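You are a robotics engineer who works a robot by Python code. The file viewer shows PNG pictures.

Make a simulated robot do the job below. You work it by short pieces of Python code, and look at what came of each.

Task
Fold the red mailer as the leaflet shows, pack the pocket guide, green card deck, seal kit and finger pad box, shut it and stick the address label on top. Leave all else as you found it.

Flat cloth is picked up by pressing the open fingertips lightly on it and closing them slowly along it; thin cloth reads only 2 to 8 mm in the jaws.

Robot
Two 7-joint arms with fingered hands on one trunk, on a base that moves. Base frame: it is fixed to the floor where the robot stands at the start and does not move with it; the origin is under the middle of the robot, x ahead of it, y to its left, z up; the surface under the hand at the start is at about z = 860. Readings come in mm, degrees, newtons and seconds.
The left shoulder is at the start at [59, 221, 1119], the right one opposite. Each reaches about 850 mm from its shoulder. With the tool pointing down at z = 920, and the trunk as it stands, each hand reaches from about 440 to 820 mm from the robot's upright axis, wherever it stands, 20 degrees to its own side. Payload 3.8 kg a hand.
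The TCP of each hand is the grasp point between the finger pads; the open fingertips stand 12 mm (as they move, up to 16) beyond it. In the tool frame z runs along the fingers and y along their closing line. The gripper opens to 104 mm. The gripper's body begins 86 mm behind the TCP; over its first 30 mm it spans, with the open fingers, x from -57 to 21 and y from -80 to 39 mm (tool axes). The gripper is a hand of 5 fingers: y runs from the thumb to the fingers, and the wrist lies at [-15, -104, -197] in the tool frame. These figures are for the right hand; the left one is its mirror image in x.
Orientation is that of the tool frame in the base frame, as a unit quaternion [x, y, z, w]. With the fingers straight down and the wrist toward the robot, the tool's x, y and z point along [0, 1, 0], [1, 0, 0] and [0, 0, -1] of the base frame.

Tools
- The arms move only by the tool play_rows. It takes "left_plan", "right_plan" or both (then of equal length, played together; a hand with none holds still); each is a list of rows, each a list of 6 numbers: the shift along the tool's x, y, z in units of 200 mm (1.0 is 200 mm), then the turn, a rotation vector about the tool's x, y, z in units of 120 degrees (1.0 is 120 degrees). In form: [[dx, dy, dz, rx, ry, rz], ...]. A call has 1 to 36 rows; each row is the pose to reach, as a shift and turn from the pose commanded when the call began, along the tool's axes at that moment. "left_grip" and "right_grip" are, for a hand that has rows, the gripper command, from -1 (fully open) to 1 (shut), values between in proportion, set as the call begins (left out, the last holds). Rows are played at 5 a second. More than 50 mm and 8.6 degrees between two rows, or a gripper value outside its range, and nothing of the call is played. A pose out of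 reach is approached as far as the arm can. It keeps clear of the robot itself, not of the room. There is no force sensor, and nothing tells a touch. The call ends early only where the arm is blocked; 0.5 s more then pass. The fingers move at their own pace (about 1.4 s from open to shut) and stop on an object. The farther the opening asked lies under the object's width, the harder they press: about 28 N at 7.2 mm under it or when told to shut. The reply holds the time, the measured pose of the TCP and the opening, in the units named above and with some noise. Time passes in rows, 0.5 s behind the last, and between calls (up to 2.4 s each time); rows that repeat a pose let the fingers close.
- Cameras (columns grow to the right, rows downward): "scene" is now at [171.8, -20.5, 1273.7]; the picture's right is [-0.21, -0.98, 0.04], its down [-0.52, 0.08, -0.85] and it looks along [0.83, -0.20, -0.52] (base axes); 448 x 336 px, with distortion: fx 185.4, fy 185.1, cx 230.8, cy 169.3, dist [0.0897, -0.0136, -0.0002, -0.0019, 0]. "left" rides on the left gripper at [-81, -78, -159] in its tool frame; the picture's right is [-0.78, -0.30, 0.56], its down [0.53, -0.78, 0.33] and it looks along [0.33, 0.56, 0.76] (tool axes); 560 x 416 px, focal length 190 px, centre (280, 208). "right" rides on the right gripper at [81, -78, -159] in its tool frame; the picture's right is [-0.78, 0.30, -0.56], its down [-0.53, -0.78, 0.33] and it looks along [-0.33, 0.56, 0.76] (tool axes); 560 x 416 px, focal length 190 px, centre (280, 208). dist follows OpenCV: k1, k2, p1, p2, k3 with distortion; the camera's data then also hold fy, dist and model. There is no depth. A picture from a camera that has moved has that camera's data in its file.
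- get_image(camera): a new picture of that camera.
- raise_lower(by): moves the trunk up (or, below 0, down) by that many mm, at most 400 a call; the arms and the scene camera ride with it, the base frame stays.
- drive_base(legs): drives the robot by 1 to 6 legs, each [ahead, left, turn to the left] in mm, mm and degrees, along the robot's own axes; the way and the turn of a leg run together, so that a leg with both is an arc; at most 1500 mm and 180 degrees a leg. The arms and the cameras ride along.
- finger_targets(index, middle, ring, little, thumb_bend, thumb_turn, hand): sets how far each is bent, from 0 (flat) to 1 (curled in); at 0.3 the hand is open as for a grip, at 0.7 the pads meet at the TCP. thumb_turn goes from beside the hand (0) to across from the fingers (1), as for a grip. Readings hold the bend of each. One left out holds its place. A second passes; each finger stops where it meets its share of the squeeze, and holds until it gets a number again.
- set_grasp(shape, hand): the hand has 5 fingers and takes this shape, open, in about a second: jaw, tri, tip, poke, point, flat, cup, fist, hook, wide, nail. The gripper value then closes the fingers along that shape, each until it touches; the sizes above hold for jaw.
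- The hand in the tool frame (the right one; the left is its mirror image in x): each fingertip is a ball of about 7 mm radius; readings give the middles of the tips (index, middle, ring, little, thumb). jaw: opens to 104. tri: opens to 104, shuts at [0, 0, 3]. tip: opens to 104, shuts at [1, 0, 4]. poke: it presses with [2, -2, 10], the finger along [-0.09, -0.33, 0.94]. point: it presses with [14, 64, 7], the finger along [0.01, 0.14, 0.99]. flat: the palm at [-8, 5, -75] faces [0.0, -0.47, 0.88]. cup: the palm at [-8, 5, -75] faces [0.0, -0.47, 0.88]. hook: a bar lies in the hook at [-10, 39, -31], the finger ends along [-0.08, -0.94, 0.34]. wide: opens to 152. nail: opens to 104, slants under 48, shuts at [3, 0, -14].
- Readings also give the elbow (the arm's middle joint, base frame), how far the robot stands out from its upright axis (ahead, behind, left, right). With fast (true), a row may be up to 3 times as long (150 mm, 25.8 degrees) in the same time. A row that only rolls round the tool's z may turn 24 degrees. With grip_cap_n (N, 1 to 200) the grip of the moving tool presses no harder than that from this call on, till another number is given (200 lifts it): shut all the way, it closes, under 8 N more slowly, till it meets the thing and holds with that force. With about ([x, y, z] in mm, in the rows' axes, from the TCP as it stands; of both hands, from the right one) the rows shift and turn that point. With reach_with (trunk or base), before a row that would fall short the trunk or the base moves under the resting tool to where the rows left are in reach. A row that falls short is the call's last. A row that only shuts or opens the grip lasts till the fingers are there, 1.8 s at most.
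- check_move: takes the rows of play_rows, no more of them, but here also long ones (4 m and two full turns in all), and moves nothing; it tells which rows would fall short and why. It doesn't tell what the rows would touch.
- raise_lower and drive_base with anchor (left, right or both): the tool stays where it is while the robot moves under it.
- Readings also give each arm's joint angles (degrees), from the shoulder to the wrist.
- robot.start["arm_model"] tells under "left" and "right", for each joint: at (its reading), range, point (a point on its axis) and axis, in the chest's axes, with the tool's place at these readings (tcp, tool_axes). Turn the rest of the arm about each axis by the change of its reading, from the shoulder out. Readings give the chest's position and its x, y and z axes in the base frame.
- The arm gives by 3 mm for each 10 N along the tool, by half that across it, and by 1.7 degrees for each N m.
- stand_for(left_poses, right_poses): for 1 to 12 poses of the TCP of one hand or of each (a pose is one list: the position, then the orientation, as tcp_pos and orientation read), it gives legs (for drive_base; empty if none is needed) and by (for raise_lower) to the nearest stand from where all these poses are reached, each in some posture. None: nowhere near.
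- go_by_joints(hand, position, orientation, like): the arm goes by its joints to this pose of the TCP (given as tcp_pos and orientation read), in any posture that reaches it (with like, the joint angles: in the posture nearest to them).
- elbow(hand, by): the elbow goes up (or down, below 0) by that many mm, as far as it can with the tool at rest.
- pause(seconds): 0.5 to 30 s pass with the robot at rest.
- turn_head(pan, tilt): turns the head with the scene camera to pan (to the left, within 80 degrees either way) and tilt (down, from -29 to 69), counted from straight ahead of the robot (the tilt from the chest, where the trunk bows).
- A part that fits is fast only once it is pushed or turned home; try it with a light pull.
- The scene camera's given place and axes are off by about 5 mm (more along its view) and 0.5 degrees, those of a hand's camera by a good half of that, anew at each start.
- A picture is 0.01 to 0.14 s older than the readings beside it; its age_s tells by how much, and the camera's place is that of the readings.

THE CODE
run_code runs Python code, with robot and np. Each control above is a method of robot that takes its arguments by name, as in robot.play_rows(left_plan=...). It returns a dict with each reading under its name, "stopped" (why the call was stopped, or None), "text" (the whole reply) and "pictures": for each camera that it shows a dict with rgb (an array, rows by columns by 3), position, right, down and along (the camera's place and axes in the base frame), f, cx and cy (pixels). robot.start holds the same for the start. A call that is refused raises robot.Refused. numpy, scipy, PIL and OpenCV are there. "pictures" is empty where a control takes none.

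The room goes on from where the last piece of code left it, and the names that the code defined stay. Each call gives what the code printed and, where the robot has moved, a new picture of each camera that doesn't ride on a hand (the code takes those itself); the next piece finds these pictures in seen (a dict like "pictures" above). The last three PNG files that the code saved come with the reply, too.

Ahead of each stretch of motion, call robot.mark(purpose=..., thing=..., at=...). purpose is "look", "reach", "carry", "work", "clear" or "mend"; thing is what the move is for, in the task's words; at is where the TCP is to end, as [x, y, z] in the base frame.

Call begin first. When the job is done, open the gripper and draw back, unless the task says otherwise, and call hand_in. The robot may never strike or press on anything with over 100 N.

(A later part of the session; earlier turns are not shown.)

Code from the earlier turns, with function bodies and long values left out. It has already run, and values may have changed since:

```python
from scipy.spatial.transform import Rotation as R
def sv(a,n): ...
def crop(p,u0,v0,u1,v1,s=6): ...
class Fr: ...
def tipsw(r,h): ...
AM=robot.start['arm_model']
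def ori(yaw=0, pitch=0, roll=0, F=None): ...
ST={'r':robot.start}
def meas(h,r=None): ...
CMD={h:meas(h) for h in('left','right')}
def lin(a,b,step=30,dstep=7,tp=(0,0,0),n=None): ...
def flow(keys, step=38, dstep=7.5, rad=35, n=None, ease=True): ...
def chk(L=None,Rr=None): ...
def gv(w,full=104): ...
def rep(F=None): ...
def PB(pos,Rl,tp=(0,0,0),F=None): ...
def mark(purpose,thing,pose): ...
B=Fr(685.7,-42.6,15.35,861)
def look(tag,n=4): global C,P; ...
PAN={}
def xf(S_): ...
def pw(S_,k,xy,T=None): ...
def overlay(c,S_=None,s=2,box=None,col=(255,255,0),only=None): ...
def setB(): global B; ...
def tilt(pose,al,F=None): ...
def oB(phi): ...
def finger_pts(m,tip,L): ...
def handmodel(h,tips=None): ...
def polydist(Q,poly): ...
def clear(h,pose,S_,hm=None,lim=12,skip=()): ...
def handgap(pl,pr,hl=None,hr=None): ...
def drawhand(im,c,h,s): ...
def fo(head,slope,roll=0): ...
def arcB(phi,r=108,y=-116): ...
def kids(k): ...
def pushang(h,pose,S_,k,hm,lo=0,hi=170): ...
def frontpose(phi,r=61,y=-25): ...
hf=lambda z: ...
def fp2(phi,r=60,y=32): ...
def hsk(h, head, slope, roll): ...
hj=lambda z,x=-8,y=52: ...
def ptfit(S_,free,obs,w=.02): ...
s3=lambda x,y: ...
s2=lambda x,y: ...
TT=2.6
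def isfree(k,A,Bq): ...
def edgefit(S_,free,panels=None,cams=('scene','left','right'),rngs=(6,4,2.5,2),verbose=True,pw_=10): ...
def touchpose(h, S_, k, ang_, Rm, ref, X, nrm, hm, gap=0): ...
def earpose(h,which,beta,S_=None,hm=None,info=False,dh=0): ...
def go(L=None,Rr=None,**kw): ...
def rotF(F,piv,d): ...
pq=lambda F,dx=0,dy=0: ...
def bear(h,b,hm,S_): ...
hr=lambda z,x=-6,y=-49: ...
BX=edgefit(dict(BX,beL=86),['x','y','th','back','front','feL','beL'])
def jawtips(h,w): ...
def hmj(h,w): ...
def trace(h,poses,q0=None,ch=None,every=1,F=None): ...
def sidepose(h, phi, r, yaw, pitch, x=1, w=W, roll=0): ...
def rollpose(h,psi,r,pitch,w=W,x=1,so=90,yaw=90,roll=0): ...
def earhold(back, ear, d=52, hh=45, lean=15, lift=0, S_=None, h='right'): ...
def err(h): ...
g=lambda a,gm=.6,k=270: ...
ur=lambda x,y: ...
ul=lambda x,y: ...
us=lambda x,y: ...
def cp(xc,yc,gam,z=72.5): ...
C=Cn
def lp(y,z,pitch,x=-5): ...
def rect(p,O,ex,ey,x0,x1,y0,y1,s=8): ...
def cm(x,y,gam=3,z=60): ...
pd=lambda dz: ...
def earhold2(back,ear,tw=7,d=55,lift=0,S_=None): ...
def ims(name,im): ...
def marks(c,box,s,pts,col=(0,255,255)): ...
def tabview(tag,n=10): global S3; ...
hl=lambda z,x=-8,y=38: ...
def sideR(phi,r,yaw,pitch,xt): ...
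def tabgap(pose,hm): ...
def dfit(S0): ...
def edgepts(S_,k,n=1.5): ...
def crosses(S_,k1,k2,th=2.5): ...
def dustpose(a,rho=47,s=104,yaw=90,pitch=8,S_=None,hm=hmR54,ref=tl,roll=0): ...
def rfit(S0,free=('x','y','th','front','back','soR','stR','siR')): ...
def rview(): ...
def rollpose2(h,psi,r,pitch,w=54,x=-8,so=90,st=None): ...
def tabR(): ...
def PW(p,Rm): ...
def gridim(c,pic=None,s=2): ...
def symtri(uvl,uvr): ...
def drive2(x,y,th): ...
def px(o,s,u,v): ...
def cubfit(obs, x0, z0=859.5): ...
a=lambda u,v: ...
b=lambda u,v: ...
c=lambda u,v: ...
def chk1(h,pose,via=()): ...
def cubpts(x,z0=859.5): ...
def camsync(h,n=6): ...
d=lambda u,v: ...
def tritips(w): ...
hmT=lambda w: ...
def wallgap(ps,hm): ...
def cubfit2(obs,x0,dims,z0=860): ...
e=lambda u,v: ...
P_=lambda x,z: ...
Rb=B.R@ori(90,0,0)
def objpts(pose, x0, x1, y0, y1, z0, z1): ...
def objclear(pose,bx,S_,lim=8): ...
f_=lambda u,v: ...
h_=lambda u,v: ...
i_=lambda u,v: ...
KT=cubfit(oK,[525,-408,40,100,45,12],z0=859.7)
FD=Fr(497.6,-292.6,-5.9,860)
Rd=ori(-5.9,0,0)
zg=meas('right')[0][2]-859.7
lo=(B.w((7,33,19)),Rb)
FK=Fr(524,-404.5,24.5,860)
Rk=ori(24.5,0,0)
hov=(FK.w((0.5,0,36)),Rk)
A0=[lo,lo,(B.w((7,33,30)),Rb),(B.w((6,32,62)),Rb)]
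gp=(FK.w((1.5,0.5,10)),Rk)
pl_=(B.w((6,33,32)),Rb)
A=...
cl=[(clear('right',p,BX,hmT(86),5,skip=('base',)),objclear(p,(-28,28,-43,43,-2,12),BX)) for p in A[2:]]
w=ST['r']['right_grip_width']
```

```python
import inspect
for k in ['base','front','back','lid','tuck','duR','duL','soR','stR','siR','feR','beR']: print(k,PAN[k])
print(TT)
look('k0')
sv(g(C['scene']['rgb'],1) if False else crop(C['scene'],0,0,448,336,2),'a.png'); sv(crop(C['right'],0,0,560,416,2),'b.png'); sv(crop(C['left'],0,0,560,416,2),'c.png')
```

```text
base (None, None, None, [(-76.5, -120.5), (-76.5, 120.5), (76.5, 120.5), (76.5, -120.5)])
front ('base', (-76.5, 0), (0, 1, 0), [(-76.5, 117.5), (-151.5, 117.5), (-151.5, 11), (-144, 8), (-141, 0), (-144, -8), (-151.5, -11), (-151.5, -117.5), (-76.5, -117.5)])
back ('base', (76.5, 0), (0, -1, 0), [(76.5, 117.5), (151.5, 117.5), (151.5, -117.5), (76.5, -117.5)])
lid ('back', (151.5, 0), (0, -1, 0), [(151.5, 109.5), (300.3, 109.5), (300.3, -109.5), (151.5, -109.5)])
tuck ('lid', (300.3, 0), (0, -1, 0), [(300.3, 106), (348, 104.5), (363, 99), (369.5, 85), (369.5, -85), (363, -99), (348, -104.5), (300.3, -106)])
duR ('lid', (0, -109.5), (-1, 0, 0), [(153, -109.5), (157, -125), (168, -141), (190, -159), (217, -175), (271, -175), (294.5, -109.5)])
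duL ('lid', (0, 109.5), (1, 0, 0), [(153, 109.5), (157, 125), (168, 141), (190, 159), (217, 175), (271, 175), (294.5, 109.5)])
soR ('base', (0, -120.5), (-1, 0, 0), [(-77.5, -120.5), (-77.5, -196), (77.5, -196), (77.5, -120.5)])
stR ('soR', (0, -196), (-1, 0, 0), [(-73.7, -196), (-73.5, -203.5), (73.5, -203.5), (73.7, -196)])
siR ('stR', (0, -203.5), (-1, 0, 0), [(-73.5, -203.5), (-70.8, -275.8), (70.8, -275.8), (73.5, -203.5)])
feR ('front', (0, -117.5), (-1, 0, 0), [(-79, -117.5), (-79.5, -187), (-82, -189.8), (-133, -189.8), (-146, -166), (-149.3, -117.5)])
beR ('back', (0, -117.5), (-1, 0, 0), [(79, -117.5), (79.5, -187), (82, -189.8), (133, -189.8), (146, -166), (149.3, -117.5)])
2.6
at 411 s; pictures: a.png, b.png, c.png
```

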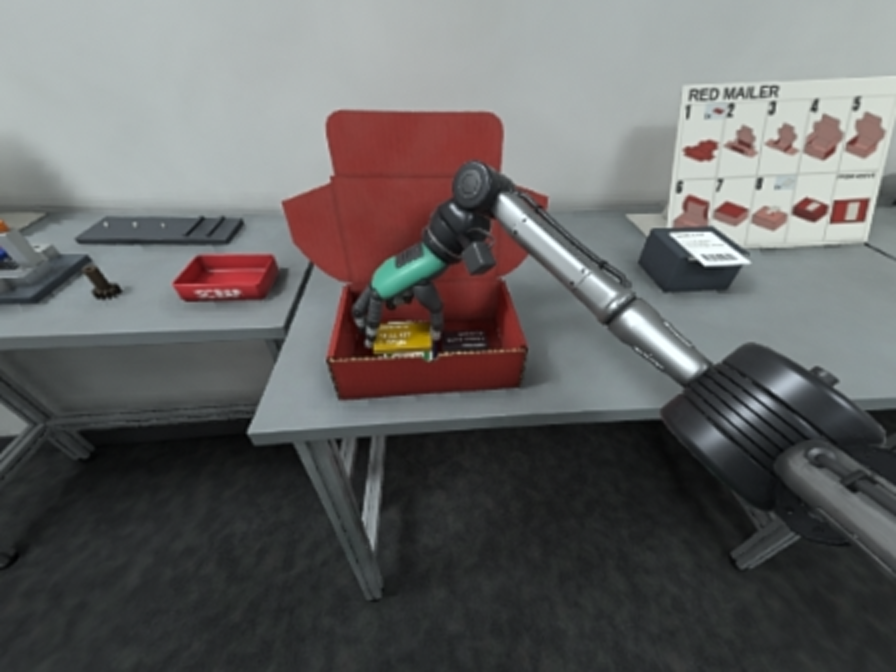

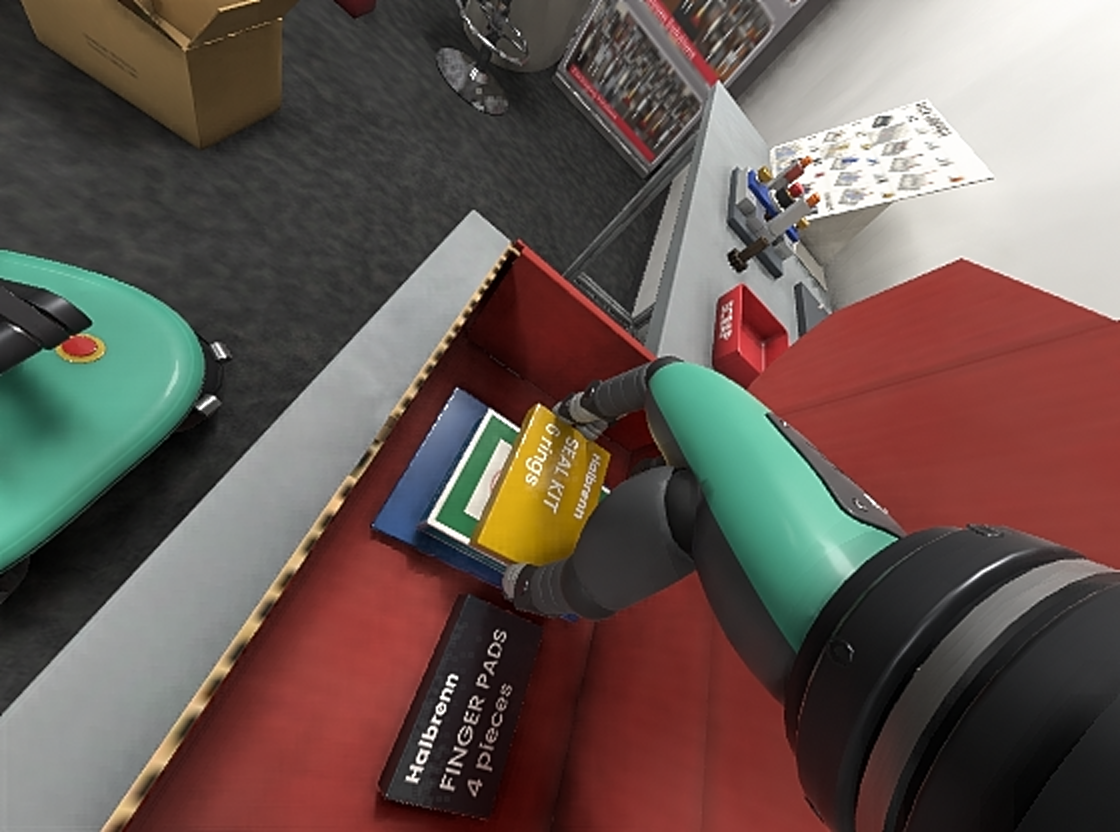

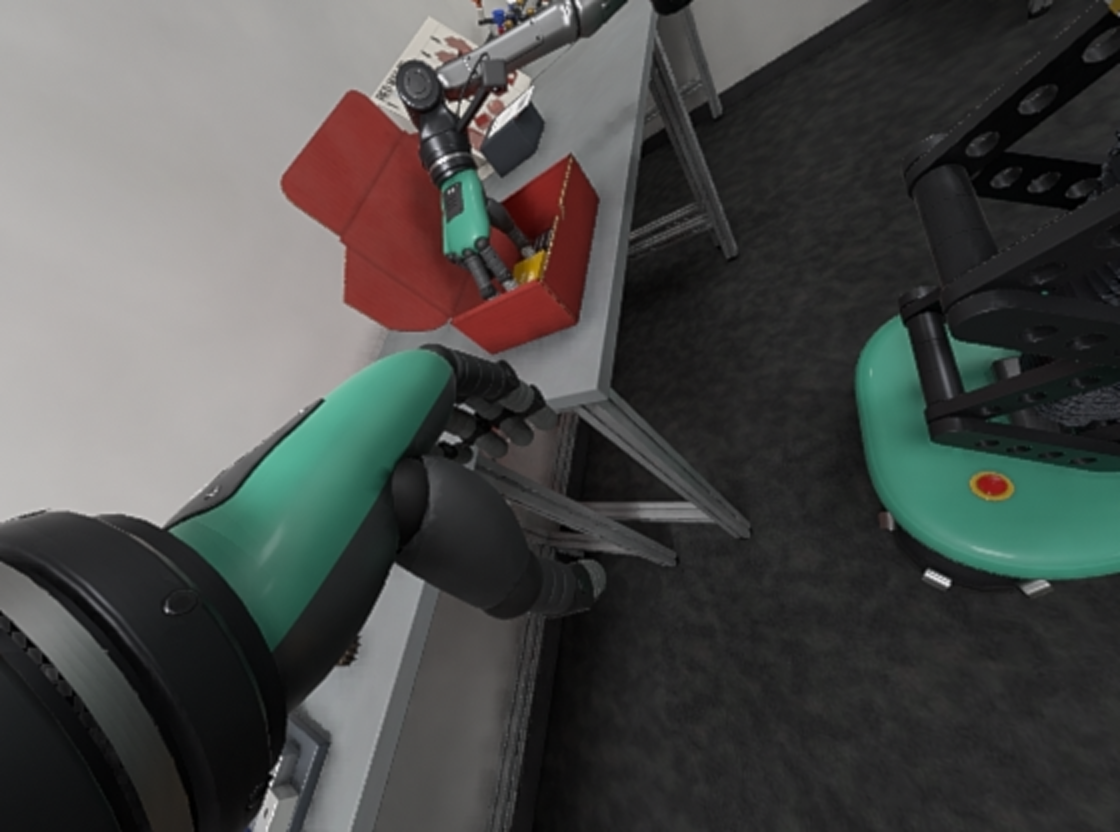

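```python
r=robot.pause(seconds=0.5) if False else ST['r']
rep()
for w in (78,84,88,92):
    for dy in (0,-2,-4):
        print(w,dy,clear('right',PB([6,33+dy,36],B.R.T@CMD['right'][1]),BX,hmT(w),lim=14))
```

```text
left tcp [-203.4  378.6  141.3] err [ 1.1 -0.6  1.3] ang 0.2 w 70.0 q [ 58 118 -50 116 150 -63 -70] el [-581.  502.  352.]
    tips [[-190.1, 338.4, 143.3], [-174.5, 346.0, 144.4], [-160.6, 354.7, 147.6], [-148.3, 362.0, 160.3], [-222.3, 415.9, 132.8]] bend [0.43, 0.43, 0.43, 0.44, 0.43, 0.99]
right tcp [ 4.1 33.6 38. ] err [-1.9  0.6  6. ] ang 0.7 w 80.2 q [ 76  10 -50  63  80 -83 -51] el [-254. -243.  158.]
    tips [[-3.8, 83.1, 32.3], [13.1, 80.5, 34.6], [28.1, 27.8, 104.0], [40.3, 27.2, 109.2], [4.1, -8.0, 34.5]] bend [0.35, 0.39, 1.0, 1.0, 0.43, 0.99]
t 410.8 stopped None chest [26.2, 101.6, 1123.8]
78 0 {'stL': ('middle1', 13), 'siL': ('middle1', 11)}
78 -2 {'siL': ('middle1', 13)}
78 -4 {}
84 0 {'stL': ('middle1', 11), 'siL': ('middle1', 9)}
84 -2 {'stL': ('middle1', 13), 'siL': ('middle1', 11)}
84 -4 {'siL': ('middle1', 13)}
88 0 {'stL': ('middle1', 11), 'siL': ('middle1', 9)}
88 -2 {'stL': ('middle1', 13), 'siL': ('middle1', 11)}
88 -4 {'siL': ('middle1', 13)}
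92 0 {'stL': ('middle1', 10), 'siL': ('middle1', 8)}
92 -2 {'stL': ('middle1', 12), 'siL': ('middle1', 10)}
92 -4 {'stL': ('middle1', 14), 'siL': ('middle1', 12)}
at 411 s; pictures: none, as the robot has not moved
```

```python
print(AM['right']['rg'].tolist(), AM['left']['rg'].tolist())
print(B.w([0,0,0]))
S=edgefit(BX,['lid','tuck','duL','duR'],panels=['lid','tuck','duL','duR'])
def tuckpose(a,pitch,y=-40,rho=48,lid=-3,S_=None,yaw=0):
    S_=dict(S_ or BX,tuck=a,lid=lid); X=pw(S_,'tuck',np.array([300.3+rho,y,-1.3])); Rm=B.R@ori(yaw,pitch,0)
    return (X-Rm@np.array([0,0,4.]),Rm)
T=xf(BX); print('hinge',B.l(pw(BX,'lid',[151.5,0])),'crease',B.l(pw(BX,'lid',[300.3,0])),'top',B.l(pw(BX,'tuck',[369.5,0])))
k0=CMD['right']; k1=PB([6,33,114],B.R.T@k0[1]); k2=PB([0,-10,260],ori(35,15,0)); 
p0=tuckpose(12,25); k3=(p0[0]-p0[1]@np.array([0,0,52.])+B.d([0,0,0]),p0[1])
path=flow([k0,k1,k2,k3,p0])
for p in path: print(B.l(p[0]).round(),clear('right',p,BX,hmT(94),lim=12))
fold=[tuckpose(a,pt) for a,pt in zip(np.linspace(12,102,10),np.linspace(25,85,10))]
q=trace('right',path+fold,every=2)
```

```text
[[-66.0, 170.0], [-23.0, 147.0], [-147.0, 147.0], [2.0, 144.0], [-164.0, 164.0], [-115.0, 115.0], [-172.0, 172.0]] [[-66.0, 170.0], [-23.0, 147.0], [-147.0, 147.0], [2.0, 144.0], [-164.0, 164.0], [-115.0, 115.0], [-172.0, 172.0]]
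[582.7  66.  860. ]
fit {'lid': -4.0, 'tuck': 6.2, 'duL': 1.7, 'duR': -4.4} n 133 med 0.23 {'lid': 5, 'tuck': 61, 'duL': 57, 'duR': 10}
hinge [80.4  0.  76.9] crease [ 95.9   0.  224.9] top [103.1   0.  293.7]
[ 6. 33. 49.] {'stL': ('middle2', 9), 'siL': ('middle2', 8)}
[ 6. 33. 80.] {}
[  6.  31. 117.] {}
[  5.  25. 140.] {}
[  4.  20. 159.] {}
[  3.  14. 178.] {}
[  3.   9. 196.] {}
[  2.   3. 215.] {}
[  1.  -2. 234.] {}
[  2.  -8. 252.] {}
[  9. -14. 267.] {}
[ 22. -20. 280.] {}
[ 36. -26. 293.] {}
[ 50. -32. 306.] {}
[ 65. -38. 314.] {}
[ 84. -40. 291.] {}
[ 91. -40. 276.] {}
0 [ 6. 33. 49.] [ 80  11 -55  61  85 -82 -50] e 0.0 el [-247. -249.  173.]
2 [  6.  31. 117.] [ 89  14 -60  64  93 -82 -44] e 0.0 el [-240. -263.  217.]
4 [  4.  20. 159.] [ 91  22 -61  76  91 -74 -25] e 0.0 el [-249. -304.  229.]
6 [  3.   9. 196.] [ 94  28 -62  86  85 -69  -6] e 0.0 el [-260. -333.  243.]
8 [  1.  -2. 234.] [ 98  32 -63  94  78 -68  14] e 0.0 el [-269. -352.  262.]
10 [  9. -14. 267.] [103  34 -66  97  69 -70  32] e 0.0 el [-274. -357.  285.]
12 [ 36. -26. 293.] [109  31 -70  95  59 -73  46] e 0.0 el [-270. -346.  307.]
14 [ 65. -38. 314.] [113  27 -74  90  50 -78  57] e 0.0 el [-264. -324.  327.]
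16 [ 91. -40. 276.] [109  26 -77  88  44 -76  61] e 0.0 el [-258. -318.  309.]
18 [ 82. -40. 275.] [107  29 -77  96  36 -75  66] e 0.0 el [-262. -333.  297.]
20 [ 66. -40. 267.] [100  33 -77 108  15 -75  75] e 0.0 el [-270. -353.  263.]
22 [ 54. -40. 255.] [ 88  35 -76 114  -9 -75  81] e 0.0 el [-278. -361.  213.]
24 [ 46. -40. 239.] [ 74  34 -72 114 -35 -71  85] e 0.0 el [-295. -357.  152.]
26 [ 44. -40. 222.] [ 61  31 -68 108 -63 -65  95] e 0.0 el [-317. -343.  100.]
at 411 s; pictures: none, as the robot has not moved
```

```python
k0=CMD['right']; k1=PB([6,32,125],B.R.T@k0[1])
mark('clear','seal kit',k1)
go(None,[k0]+flow([k0,k1],step=30),rg=gv(94))
look('k1')
sv(crop(C['scene'],100,30,340,230,4),'a.png'); sv(crop(C['right'],100,80,460,416,3),'b.png')
```

```text
left tcp [-202.1  379.1  140.3] err [ 2.4 -0.2  0.3] ang 0.2 w 70.0 q [ 58 118 -50 116 149 -63 -70] el [-579.  506.  352.]
    tips [[-188.8, 338.9, 142.3], [-173.3, 346.5, 143.4], [-159.3, 355.1, 146.6], [-147.0, 362.5, 159.3], [-221.0, 416.4, 131.8]] bend [0.43, 0.43, 0.43, 0.44, 0.43, 0.99]
right tcp [  5.8  30.8 130.2] err [-0.2 -1.2  5.2] ang 0.6 w 94.6 q [ 85   8 -47  61  83 -90 -46] el [-238. -236.  202.]
    tips [[-1.5, 84.8, 126.4], [15.1, 84.3, 126.0], [30.7, 23.7, 186.4], [41.9, 21.4, 192.0], [5.2, -24.7, 126.9]] bend [0.34, 0.34, 0.95, 0.96, 0.33, 0.98]
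t 413.3 stopped None chest [26.6, 101.6, 1124.4]
at 413 s; pictures: scene, a.png, b.png
```

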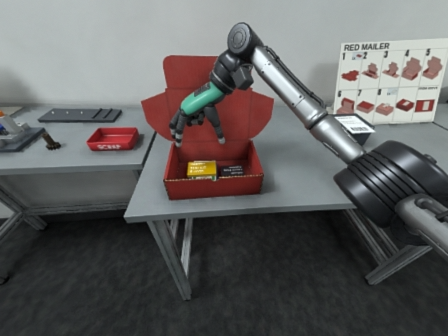

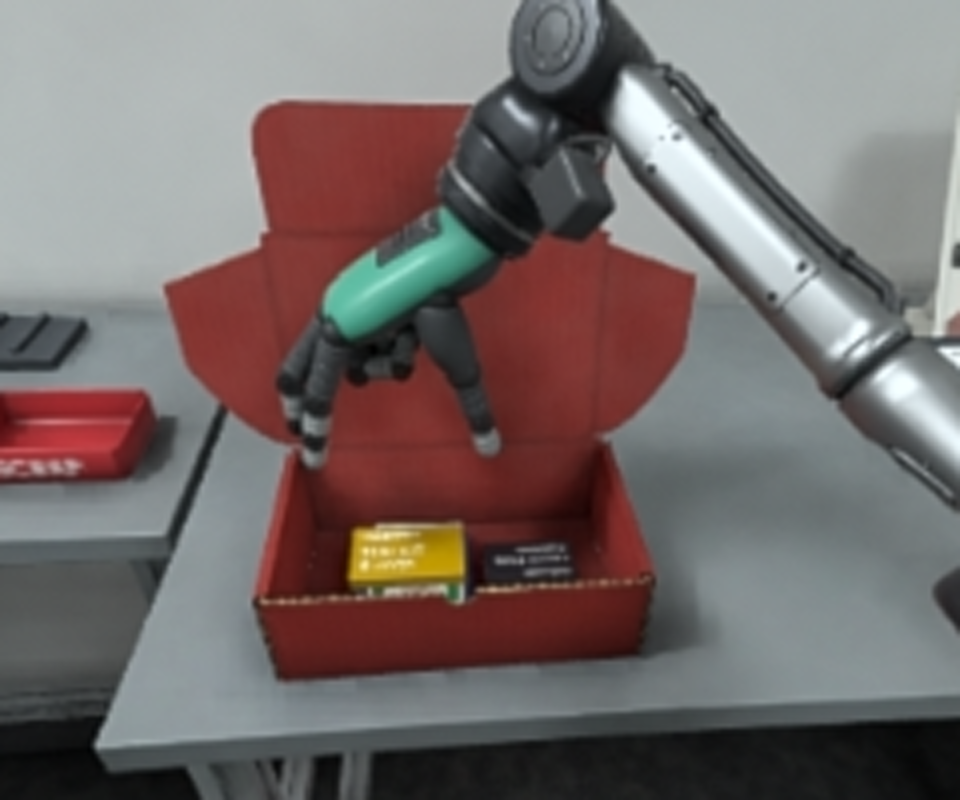

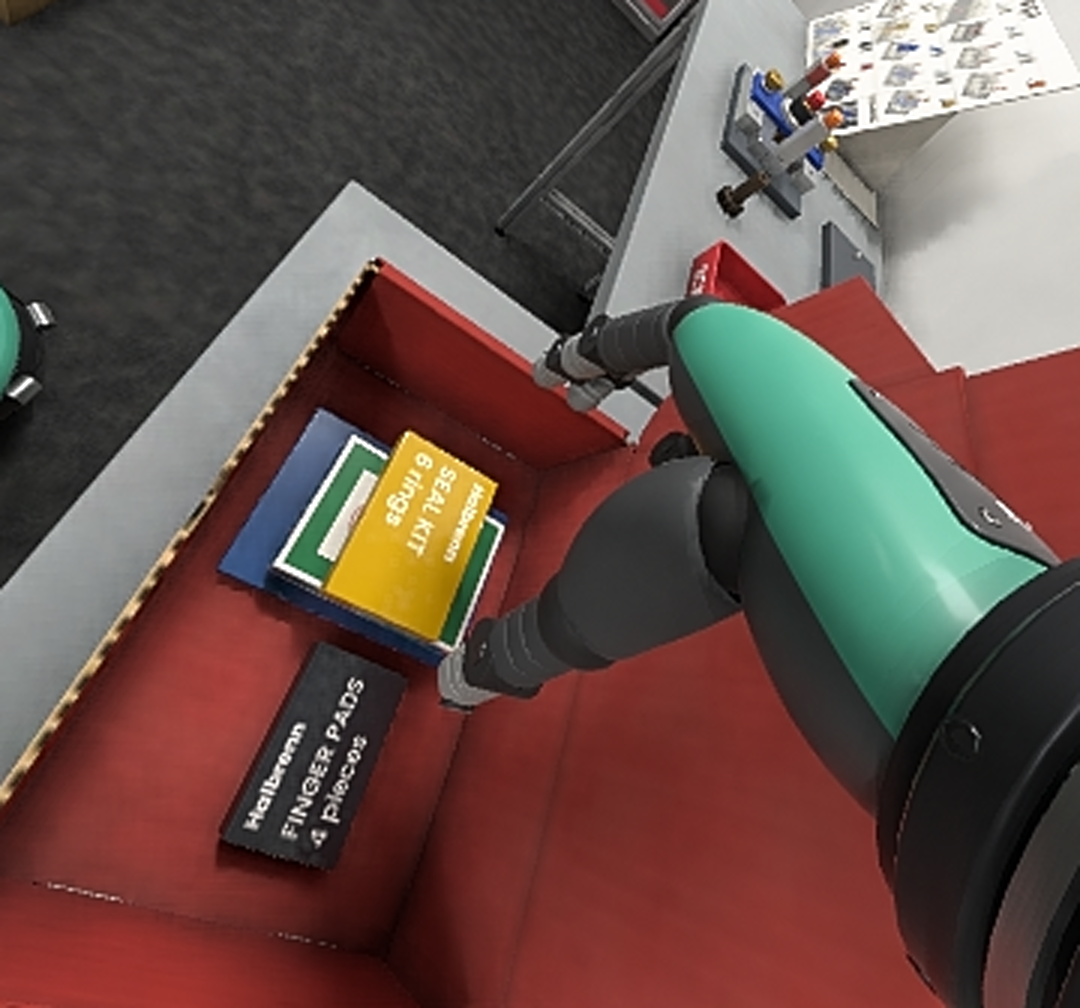

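```python
def hori(h,zh,sl,tw=0):
    s=1 if h=='right' else -1; zh=np.radians(zh)
    z=np.array([np.cos(zh),s*np.sin(zh),0]); y=np.array([np.sin(zh),-s*np.cos(zh),0]); M=np.c_[np.cross(y,z),y,z]
    return R.from_euler('y',sl,degrees=True).as_matrix()@M@R.from_euler('z',s*tw,degrees=True).as_matrix()
def hmt(h,w): return handmodel(h,tritips(w)*np.array([1 if h=='right' else -1,1,1]))
def dp(h,a,lid,zh,sl,s=100,rho=48,S_=None,back=0):
    k='duR' if h=='right' else 'duL'; sg=-1 if h=='right' else 1
    S_=dict(S_ or BX,lid=lid); S_[k]=a
    X=pw(S_,k,np.array([151.5+s,sg*(109.5+rho),-1.3])); Rm=B.R@hori(h,zh,sl)
    return (X-Rm@np.array([0,0,4.+back]),Rm)
for sl in (0,15,30):
  for zhs in ((70,30),(75,40)):
    print('slope',sl,zhs)
    seq=[(a,-3,zh,sl) for a,zh in zip(np.linspace(10,95,6),np.linspace(*zhs,6))]+[(92,l,zhs[1],sl) for l in (15,30,48)]
    ps=[dp('right',*k) for k in seq]
    q0=np.array([61,31,-68,108,-63,-65,95.])
    q=trace('right',lin(fold[-1],ps[0])+ps,q0=q0,every=100)
    for k,p in list(zip(seq,ps))[::4]:
        pl=dp('left',*k); S2=dict(BX,duR=k[0],duL=k[0],lid=k[1],tuck=75)
        print('   ',np.round(k),clear('right',p,S2,hmt('right',8),lim=15,skip=('duR',)),handgap(pl,p,hmt('left',8),hmt('right',8)))
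```

```text
slope 0 (70, 30)
0 [ 47. -48. 219.] [ 57  32 -63 110 -60 -61  97] e 0.0 el [-329. -346.   88.]
24 [ -28. -111.  114.] [  1   0 -18 127 -43 -36 124] e 0.0 el [-541. -197.  -35.]
    [10. -3. 70.  0.] {} ('thumb3', 'thumb3', 290)
    [78. -3. 38.  0.] {} ('thumb3', 'thumb3', 207)
    [92 48 30  0] {'front': ('little2', 6), 'feR': ('little2', 4), 'soR': ('little2', -1), 'stR': ('little2', 0), 'siR': ('little2', 9)} ('wrist', 'wrist', 135)
slope 0 (75, 40)
0 [ 47. -48. 219.] [ 57  32 -63 110 -60 -61  97] e 0.0 el [-329. -347.   89.]
24 [ -27. -112.  114.] [  2   4 -13 128 -17 -31 107] e 0.0 el [-539. -223.  -35.]
    [10. -3. 75.  0.] {} ('thumb3', 'thumb3', 292)
    [78. -3. 47.  0.] {} ('thumb3', 'thumb3', 209)
    [92 48 40  0] {'feR': ('little2', 11), 'soR': ('ring2', 7), 'stR': ('ring2', 7), 'siR': ('ring2', 14)} ('thumb3', 'thumb3', 184)
slope 15 (70, 30)
0 [ 46. -47. 219.] [ 57  31 -62 110 -59 -62  96] e 0.0 el [-328. -343.   87.]
25 [ -28. -111.  115.] [ 11   5 -22 132 -28 -63 115] e 0.0 el [-492. -227.  -33.]
    [10. -3. 70. 15.] {} ('thumb3', 'thumb3', 290)
    [78. -3. 38. 15.] {} ('thumb3', 'thumb3', 207)
    [92 48 30 15] {'front': ('little2', 11), 'tuck': ('thumb1', 11), 'feR': ('little2', 13), 'soR': ('little2', 8), 'stR': ('little2', 9), 'siR': ('little2', 15)} ('wrist', 'wrist', 135)
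slope 15 (75, 40)
0 [ 46. -47. 219.] [ 57  31 -62 110 -59 -61  96] e 0.0 el [-328. -344.   88.]
25 [ -27. -112.  114.] [ 10  10 -15 133  -9 -57 107] e 0.0 el [-496. -251.  -31.]
    [10. -3. 75. 15.] {} ('thumb3', 'thumb3', 292)
    [78. -3. 47. 15.] {} ('thumb3', 'thumb3', 209)
    [92 48 40 15] {'soR': ('little2', 12), 'stR': ('little2', 12)} ('thumb3', 'thumb3', 184)
slope 30 (70, 30)
0 [ 46. -47. 219.] [ 57  30 -62 110 -59 -62  95] e 0.0 el [-327. -341.   86.]
26 [ -27. -111.  115.] [ 23   6 -22 131 -17 -87 110] e 0.0 el [-431. -232.  -20.]
    [10. -3. 70. 30.] {} ('thumb3', 'thumb3', 290)
    [78. -3. 38. 30.] {} ('thumb3', 'thumb3', 207)
    [92 48 30 30] {'tuck': ('thumb1', 3)} ('wrist', 'wrist', 135)
slope 30 (75, 40)
0 [ 46. -47. 219.] [ 57  31 -62 110 -58 -62  95] e 0.0 el [-327. -342.   87.]
26 [ -27. -112.  115.] [ 24  15 -18 132   2 -82 112] e 0.0 el [-433. -280.  -12.]
    [10. -3. 75. 30.] {} ('thumb3', 'thumb3', 292)
    [78. -3. 47. 30.] {} ('thumb3', 'thumb3', 209)
    [92 48 40 30] {'tuck': ('thumb1', 12)} ('thumb3', 'thumb3', 184)
at 413 s; pictures: none, as the robot has not moved
```

```python
k1=CMD['right']; k2=PB([5,-10,262],ori(35,15,0)); 
p0=tuckpose(12,25,lid=-3); k3=(p0[0]+B.d([-16,0,52.]),p0[1])
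path=flow([k1,k2,k3,p0],rad=25)
for S_ in (BX,dict(BX,lid=-4,tuck=6)):
    print([ (i,c) for i,p in enumerate(path) for c in [clear('right',p,S_,hmT(74),lim=12)] if c])
assert all(v[1]>5 for p in path for v in clear('right',p,BX,hmT(74),lim=12).values())
mark('reach','tuck flap',p0)
go(None,path,rg=gv(74))
look('k2')
S=edgefit(BX,['lid','tuck','duL','duR'],panels=['lid','tuck','duL','duR'])
sv(overlay('left',S,3,(120,20,340,220)),'a.png'); sv(overlay('right',S,2),'b.png'); sv(overlay('scene',S,3,(100,10,340,230)),'c.png')
```

```text
[]
[]
left tcp [-202.3  379.2  140.5] err [ 2.2 -0.1  0.5] ang 0.2 w 70.0 q [ 58 118 -50 116 149 -62 -70] el [-579.  506.  352.]
    tips [[-189.0, 339.0, 142.5], [-173.5, 346.5, 143.6], [-159.5, 355.2, 146.8], [-147.2, 362.6, 159.5], [-221.2, 416.5, 132.0]] bend [0.43, 0.43, 0.43, 0.44, 0.43, 0.99]
right tcp [ 89.9 -43.5 281.8] err [-0.6 -3.5  5.4] ang 0.5 w 74.9 q [ 92  19 -52  88  28 -85  47] el [-245. -289.  234.]
    tips [[131.7, -35.4, 296.9], [131.1, -52.2, 296.7], [60.0, -68.7, 328.6], [57.4, -81.4, 334.0], [51.5, -43.3, 260.5]] bend [0.41, 0.42, 0.95, 0.96, 0.41, 0.99]
t 416.9 stopped None chest [26.3, 103.5, 1125.3]
fit {'lid': -2.2, 'tuck': -2.9, 'duL': 0.8, 'duR': -5.5} n 189 med 0.24 {'lid': 4, 'tuck': 82, 'duL': 51, 'duR': 52}
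at 417 s; pictures: scene, a.png, b.png, c.png
```

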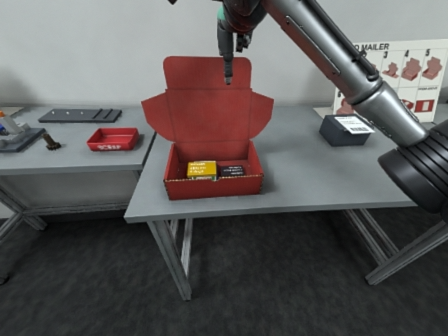

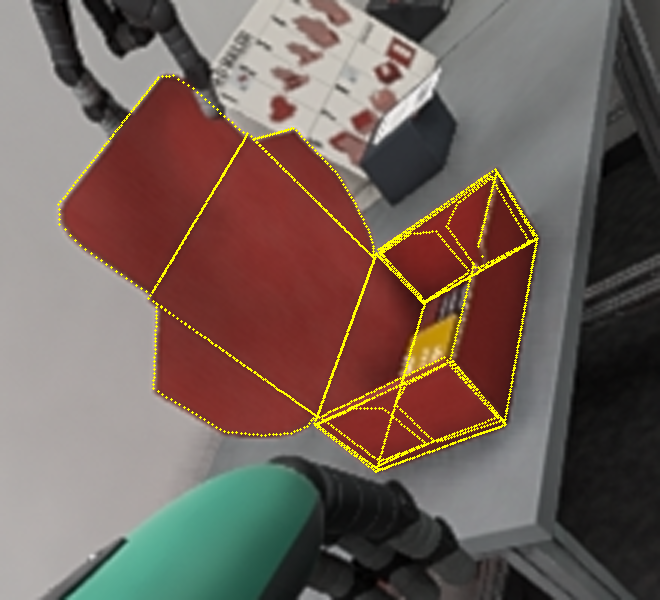

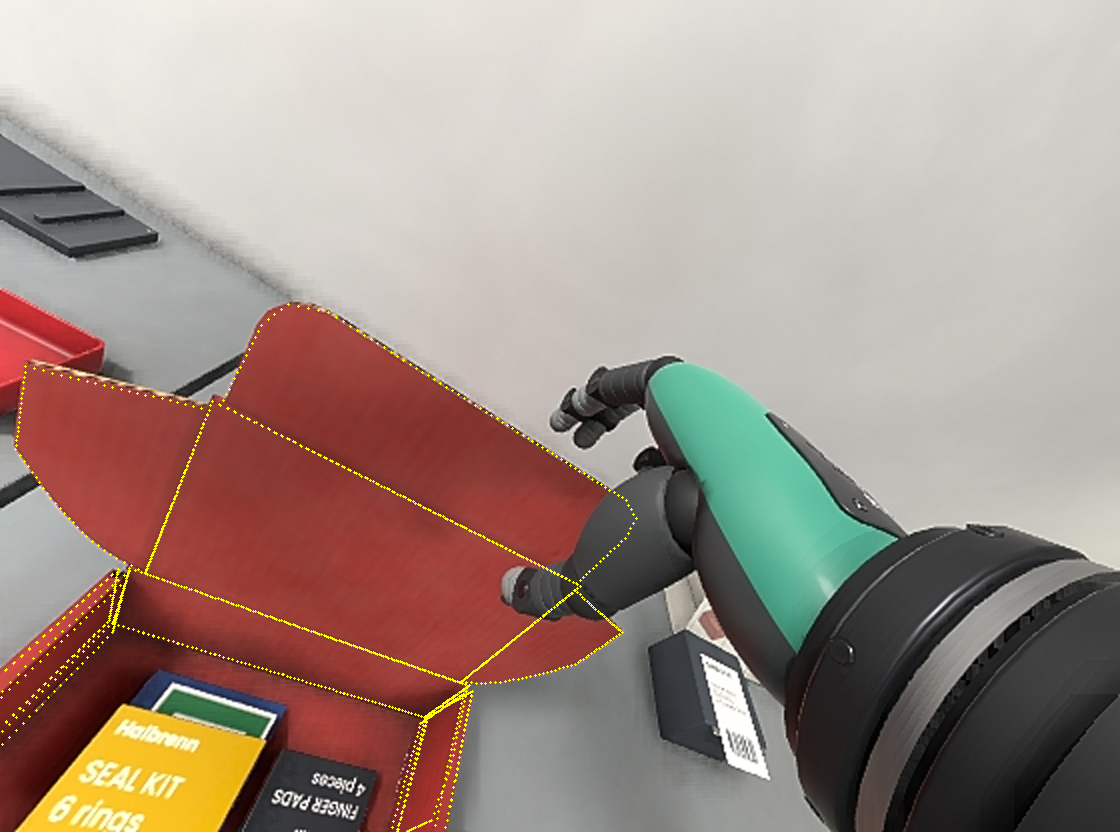

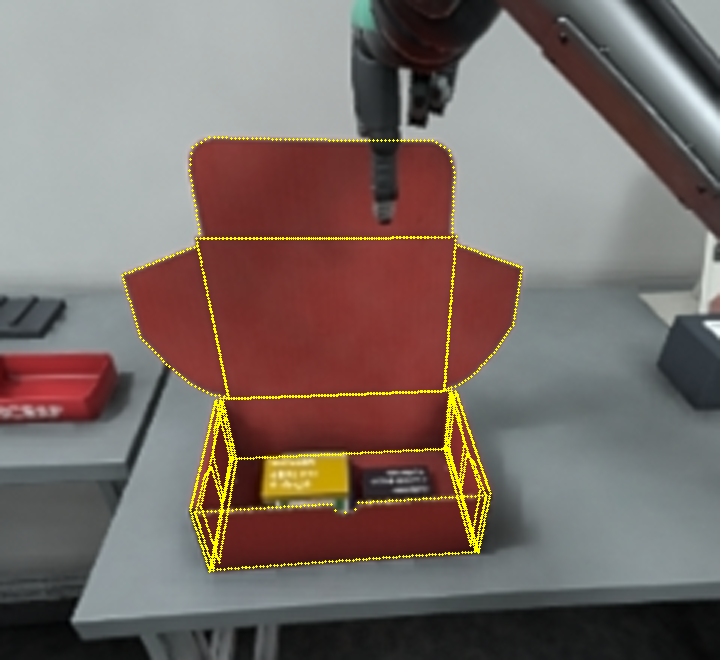

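```python
fold=[tuckpose(a,pt,lid=-2) for a,pt in zip(np.linspace(12,102,13),np.linspace(25,85,13))]
mark('work','tuck flap',fold[-1])
go(None,[CMD['right']],rg=1,grip_cap_n=16,quiet=True)
print(ST['r']['right_grip_width'], B.l(tipsw(ST['r'],'right')).round(1).tolist())
go(None,fold[1:7])
look('k3')
S=edgefit(dict(BX,tuck=57,lid=-2),['x','y','th','lid','tuck'])
sv(overlay('left',S,3,(120,20,340,220)),'a.png'); sv(overlay('right',S,2),'b.png'); sv(overlay('scene',S,3,(100,10,340,230)),'c.png')
```

```text
0.0 [[90.8, -35.3, 278.0], [91.7, -51.7, 279.4], [57.6, -66.3, 332.8], [53.2, -79.9, 338.8], [79.1, -43.6, 272.9]]
left tcp [-203.1  376.5  142.4] err [ 1.4 -2.8  2.4] ang 0.2 w 70.0 q [ 58 118 -50 116 150 -63 -70] el [-574.  503.  351.]
    tips [[-189.8, 336.3, 144.4], [-174.3, 343.8, 145.5], [-160.3, 352.5, 148.7], [-148.0, 359.8, 161.4], [-222.0, 413.7, 133.9]] bend [0.43, 0.43, 0.43, 0.44, 0.43, 0.99]
right tcp [ 46.8 -42.4 265.1] err [-6.3 -2.4  7.1] ang 0.8 w 0.0 q [ 78  31 -61 115  -7 -75  68] el [-280. -344.  171.]
    tips [[50.6, -34.2, 263.3], [52.0, -51.8, 265.8], [-9.7, -67.5, 299.2], [-13.7, -79.7, 298.8], [42.9, -42.8, 254.1]] bend [0.7, 0.71, 1.0, 1.0, 0.67, 1.0]
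t 422.0 stopped None chest [26.4, 101.7, 1123.5]
fit {'x': 610.7, 'y': 62.1, 'th': 7.0, 'lid': 16.7, 'tuck': 27.7} n 653 med 0.46 {'lid': 5, 'tuck': 60}
at 422 s; pictures: scene, a.png, b.png, c.png
```

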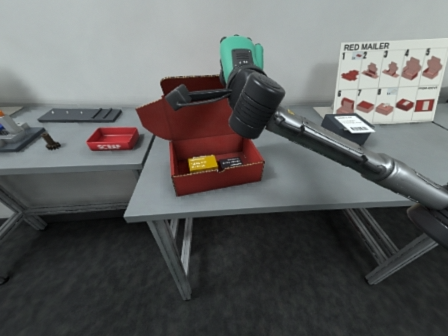

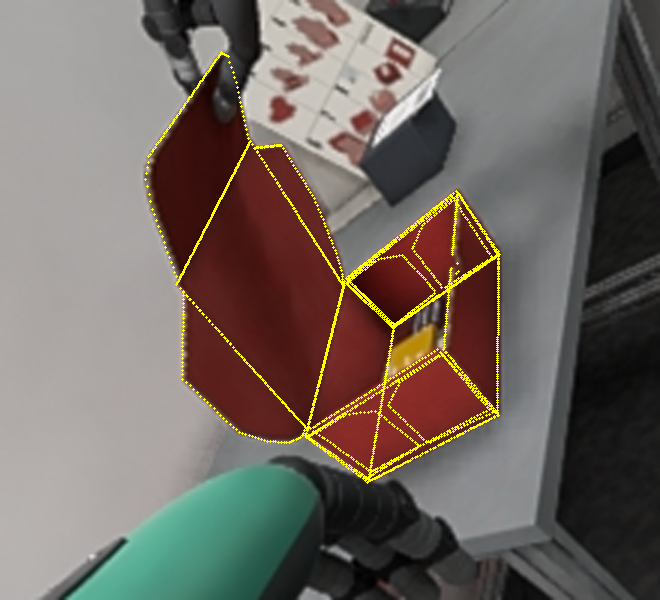

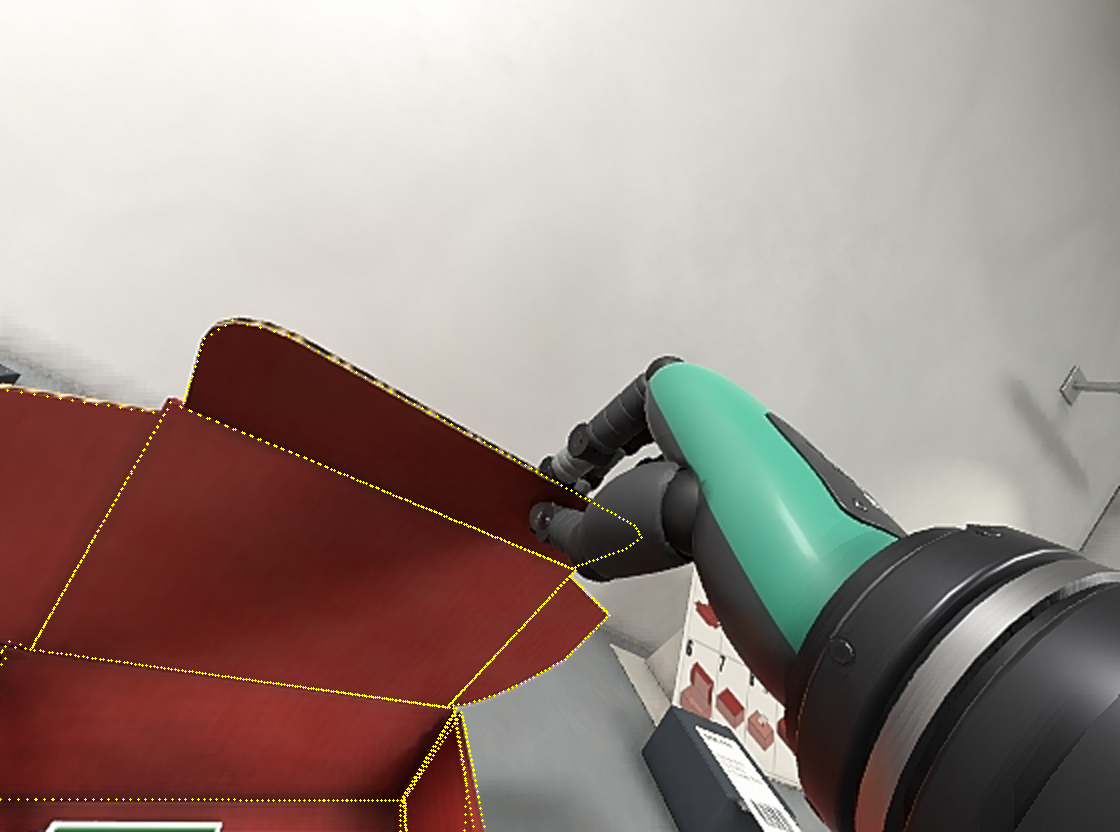

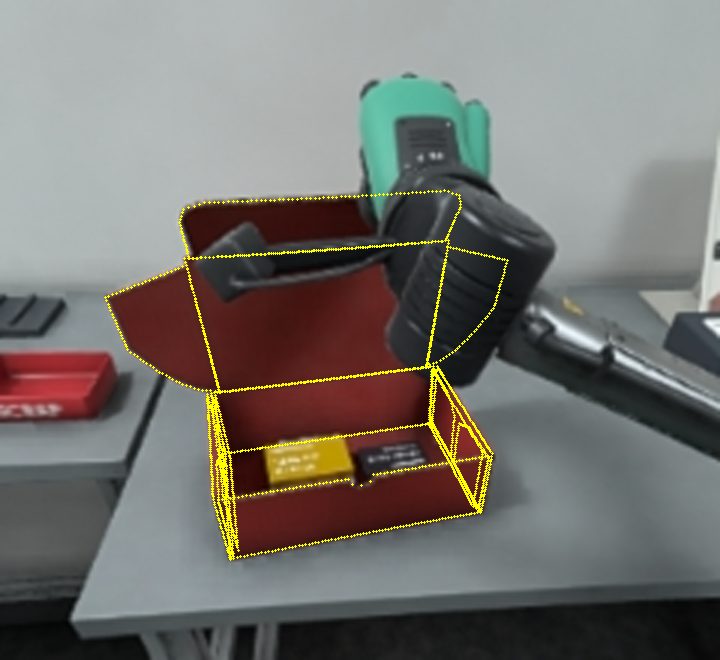

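```python
S2=edgefit(S,['x','y','th','lid','tuck','duL','duR','z','rx','ry'])
S=edgefit(S,['x','y','th','lid','tuck','duL','duR'])
Bold=B; BX=dict(S); setB(); print(B.w([0,0,0]))
rep()
X=tipsw(ST['r'],'right'); T=xf(BX)['tuck']; print('tips on tuck',((X-T[1])@T[0]).round(1))
g0=PB([-30,116,60],ori(-90,0,0)); 
for w in (40,50,10): print(w,clear('left',g0,BX,hmt('left',w),lim=15))
for w in (40,): print(handgap(g0,CMD['right'],hmt('left',w),hmt('right',0)))
```

```text
fit {'x': 608.8, 'y': 62.9, 'th': 7.4, 'lid': 17.3, 'tuck': 28.0, 'duL': 0.5, 'duR': -5.5, 'z': 863.3, 'rx': 0.5, 'ry': 0.5} n 639 med 0.39 {'lid': 5, 'tuck': 56, 'duL': 43, 'duR': 40}
fit {'x': 610.7, 'y': 62.2, 'th': 6.9, 'lid': 16.6, 'tuck': 27.9, 'duL': 2.0, 'duR': -5.4} n 658 med 0.45 {'lid': 5, 'tuck': 60, 'duL': 44, 'duR': 40}
[610.7  62.2 860. ]
left tcp [-167.5  411.3  142.4] err [ 0.9 -3.   2.4] ang 0.2 w 70.0 q [ 58 118 -50 116 150 -63 -70] el [-514.  596.  351.]
    tips [[-160.8, 369.5, 144.4], [-144.3, 374.4, 145.5], [-129.1, 380.8, 148.7], [-115.8, 386.0, 161.4], [-180.2, 451.1, 133.9]] bend [0.43, 0.43, 0.43, 0.44, 0.43, 0.99]
right tcp [ 12.1 -42.2 265.1] err [-6.6 -1.3  7.1] ang 0.8 w 0.0 q [ 78  31 -61 115  -7 -75  68] el [-359. -288.  171.]
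    tips [[17.1, -34.7, 263.3], [15.6, -52.3, 265.8], [-47.7, -58.0, 299.2], [-53.6, -69.3, 298.8], [8.1, -42.0, 254.1]] bend [0.7, 0.71, 1.0, 1.0, 0.67, 1.0]
t 422.0 stopped None chest [26.4, 101.7, 1123.5]
tips on tuck [[350.3 -34.7  -6.6]
 [353.2 -52.3  -7.2]
 [420.1 -58.   18.1]
 [423.8 -69.3  22.8]
 [349.4 -42.    6.3]]
40 {'feL': ('thumb2', 15), 'soL': ('thumb2', 11), 'stL': ('ring2', 9), 'siL': ('ring2', 10)}
50 {'soL': ('ring2', 12), 'stL': ('ring2', 9), 'siL': ('ring2', 10)}
10 {'feL': ('thumb3', 1), 'soL': ('thumb3', -2), 'stL': ('thumb2', 0), 'siL': ('middle3', 0)}
('cam', 'cam', 93)
at 422 s; pictures: none, as the robot has not moved
```

```python
g0=PB([-28,116,60],ori(-90,0,0)); g1=PB([-30,120,122],ori(-88,0,0))
path=flow([CMD['left'],g1,g0],rad=22)
for p in path:
    c=clear('left',p,BX,hmt('left',56),lim=9)
    if c: print(B.l(p[0]).round(),c)
q=trace('left',path,every=3)
assert all(v[1]>3 for p in path for v in clear('left',p,BX,hmt('left',56),lim=12).values())
chk(path)
mark('reach','red mailer',g0)
ST['r']=robot.set_grasp(shape='tri',hand='left')
go(path,None,lg=gv(56))
look('k4')
S=edgefit(BX,['x','y','th','lid','tuck','duL','duR'])
sv(overlay('left',S,2),'a.png'); sv(overlay('scene',S,3,(100,10,340,230)),'c.png')
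```

```text
[-28. 116.  60.] {'stL': ('ring2', 9)}
0 [-162.  400.  139.] [ 74 111 -59 116 139 -67 -61] e 0.0 el [-504.  608.  306.]
3 [-118.  307.  133.] [ 79  89 -58 114 122 -68 -44] e 0.0 el [-405.  599.  261.]
6 [-72. 210. 127.] [ 80  64 -55 104 107 -75 -34] e 0.0 el [-301.  537.  221.]
9 [-30. 119. 107.] [ 85  43 -62  88 100 -77 -36] e 0.0 el [-237.  452.  212.]
11 [-28. 116.  60.] [ 81  42 -63  87  98 -74 -40] e 0.0 el [-240.  450.  192.]
CHECK every row is in reach
left fingertips at the last pose, as now bent (base frame): [[570.0, 131.0, 917.0], [587.0, 133.0, 919.0], [604.0, 135.0, 922.0], [618.0, 135.0, 935.0], [566.0, 216.0, 919.0]]
left tcp [-28.3 114.2  61.5] err [-0.3 -1.8  1.5] ang 0.4 w 55.8 q [ 70  36 -46  87  87 -83 -40] el [-240.  428.  151.]
    tips [[-36.7, 79.3, 58.3], [-19.8, 78.7, 56.4], [-4.3, 121.1, 116.6], [7.7, 122.5, 123.5], [-28.0, 150.8, 58.2]] bend [0.48, 0.49, 0.95, 0.96, 0.49, 1.0]
right tcp [ 13.  -41.3 264.2] err [-5.6 -0.4  6.2] ang 0.8 w 0.0 q [ 78  31 -62 115  -8 -75  68] el [-359. -288.  171.]
    tips [[18.0, -33.8, 262.4], [15.1, -53.4, 264.3], [-46.8, -57.1, 298.3], [-52.7, -68.4, 297.9], [9.7, -41.5, 253.4]] bend [0.7, 0.71, 1.0, 1.0, 0.67, 1.0]
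t 425.9 stopped None chest [26.4, 102.0, 1124.0]
fit {'x': 612.7, 'y': 62.1, 'th': 7.1, 'lid': 16.0, 'tuck': 30.3, 'duL': -0.9, 'duR': -4.4} n 487 med 0.45 {'lid': 4, 'tuck': 43, 'duL': 10, 'duR': 37}
at 426 s; pictures: scene, a.png, c.png
```

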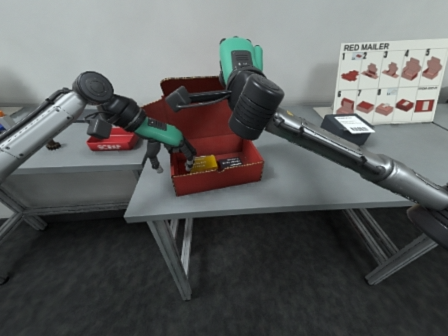

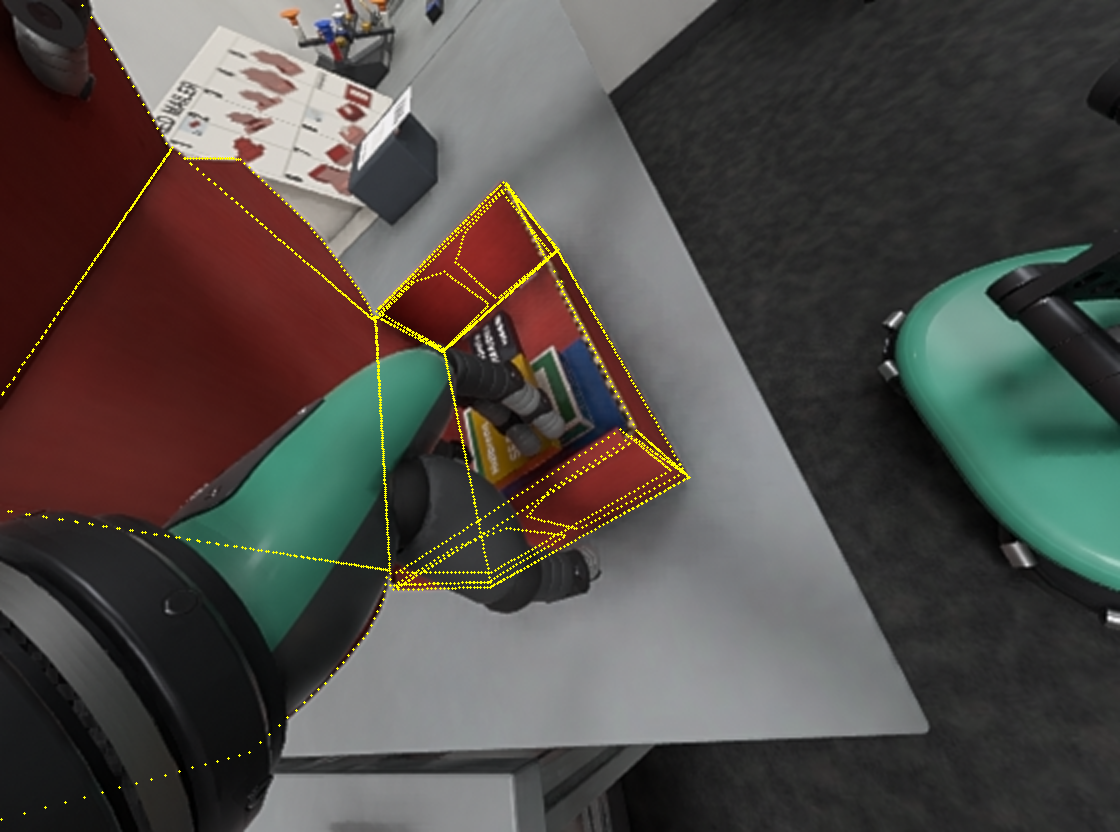

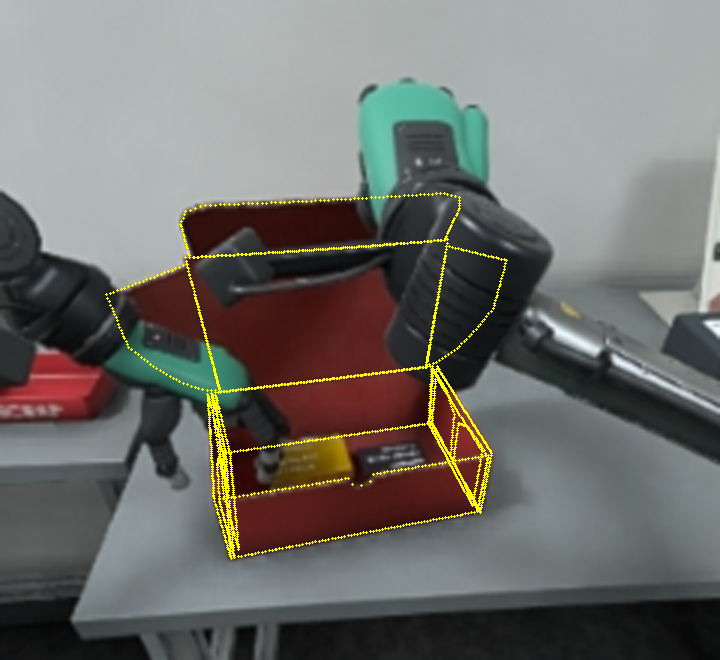

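```python
tgt=PB([-30,116,58.5],ori(-93,0,0),F=Bold)
mark('work','red mailer',tgt)
go([CMD['left']],None,lg=1,grip_cap_n=26,quiet=True)
print(ST['r']['left_grip_width'], B.l(tipsw(ST['r'],'left')).round(1).tolist())
go(flow([CMD['left'],tgt],step=6,dstep=2.5),None)
look('k5')
S=edgefit(dict(BX,x=586,y=66,th=-1,lid=2,tuck=50),['x','y','th','lid','tuck','duR'],rngs=(8,6,4,2.5,2))
sv(overlay('left',S,2),'a.png'); sv(overlay('right',S,2),'b.png'); sv(overlay('scene',S,3,(100,10,340,230)),'c.png')
```

```text
4.3 [[-33.9, 107.8, 57.2], [-15.4, 108.0, 58.2], [-2.9, 121.8, 122.4], [7.3, 121.5, 128.5], [-26.4, 125.6, 58.6]]
left tcp [-35.1 120.2  63.5] err [ 3.3 -6.3  5. ] ang 0.9 w 3.6 q [ 71  35 -46  84  92 -89 -51] el [-240.  422.  151.]
    tips [[-49.8, 113.2, 59.6], [-22.0, 113.8, 62.1], [-10.7, 119.7, 129.6], [1.6, 119.9, 134.4], [-36.7, 130.7, 61.0]] bend [0.66, 0.71, 1.0, 1.0, 0.68, 1.0]
right tcp [ 13.  -37.4 263.2] err [-5.7  3.4  5.2] ang 0.9 w 0.0 q [ 78  31 -62 115  -8 -75  68] el [-363. -287.  171.]
    tips [[18.3, -30.5, 262.5], [15.6, -47.9, 266.0], [-46.6, -53.8, 297.5], [-52.4, -65.1, 297.2], [9.6, -37.4, 253.5]] bend [0.7, 0.71, 1.0, 1.0, 0.68, 1.0]
t 430.6 stopped None chest [26.6, 102.0, 1124.0]
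fit {'x': 604.8, 'y': 66.5, 'th': 9.2, 'lid': 14.0, 'tuck': 32.8, 'duR': -723.8} n 511 med 0.55 {'lid': 3, 'tuck': 44, 'duR': 34}
at 431 s; pictures: scene, a.png, b.png, c.png
```

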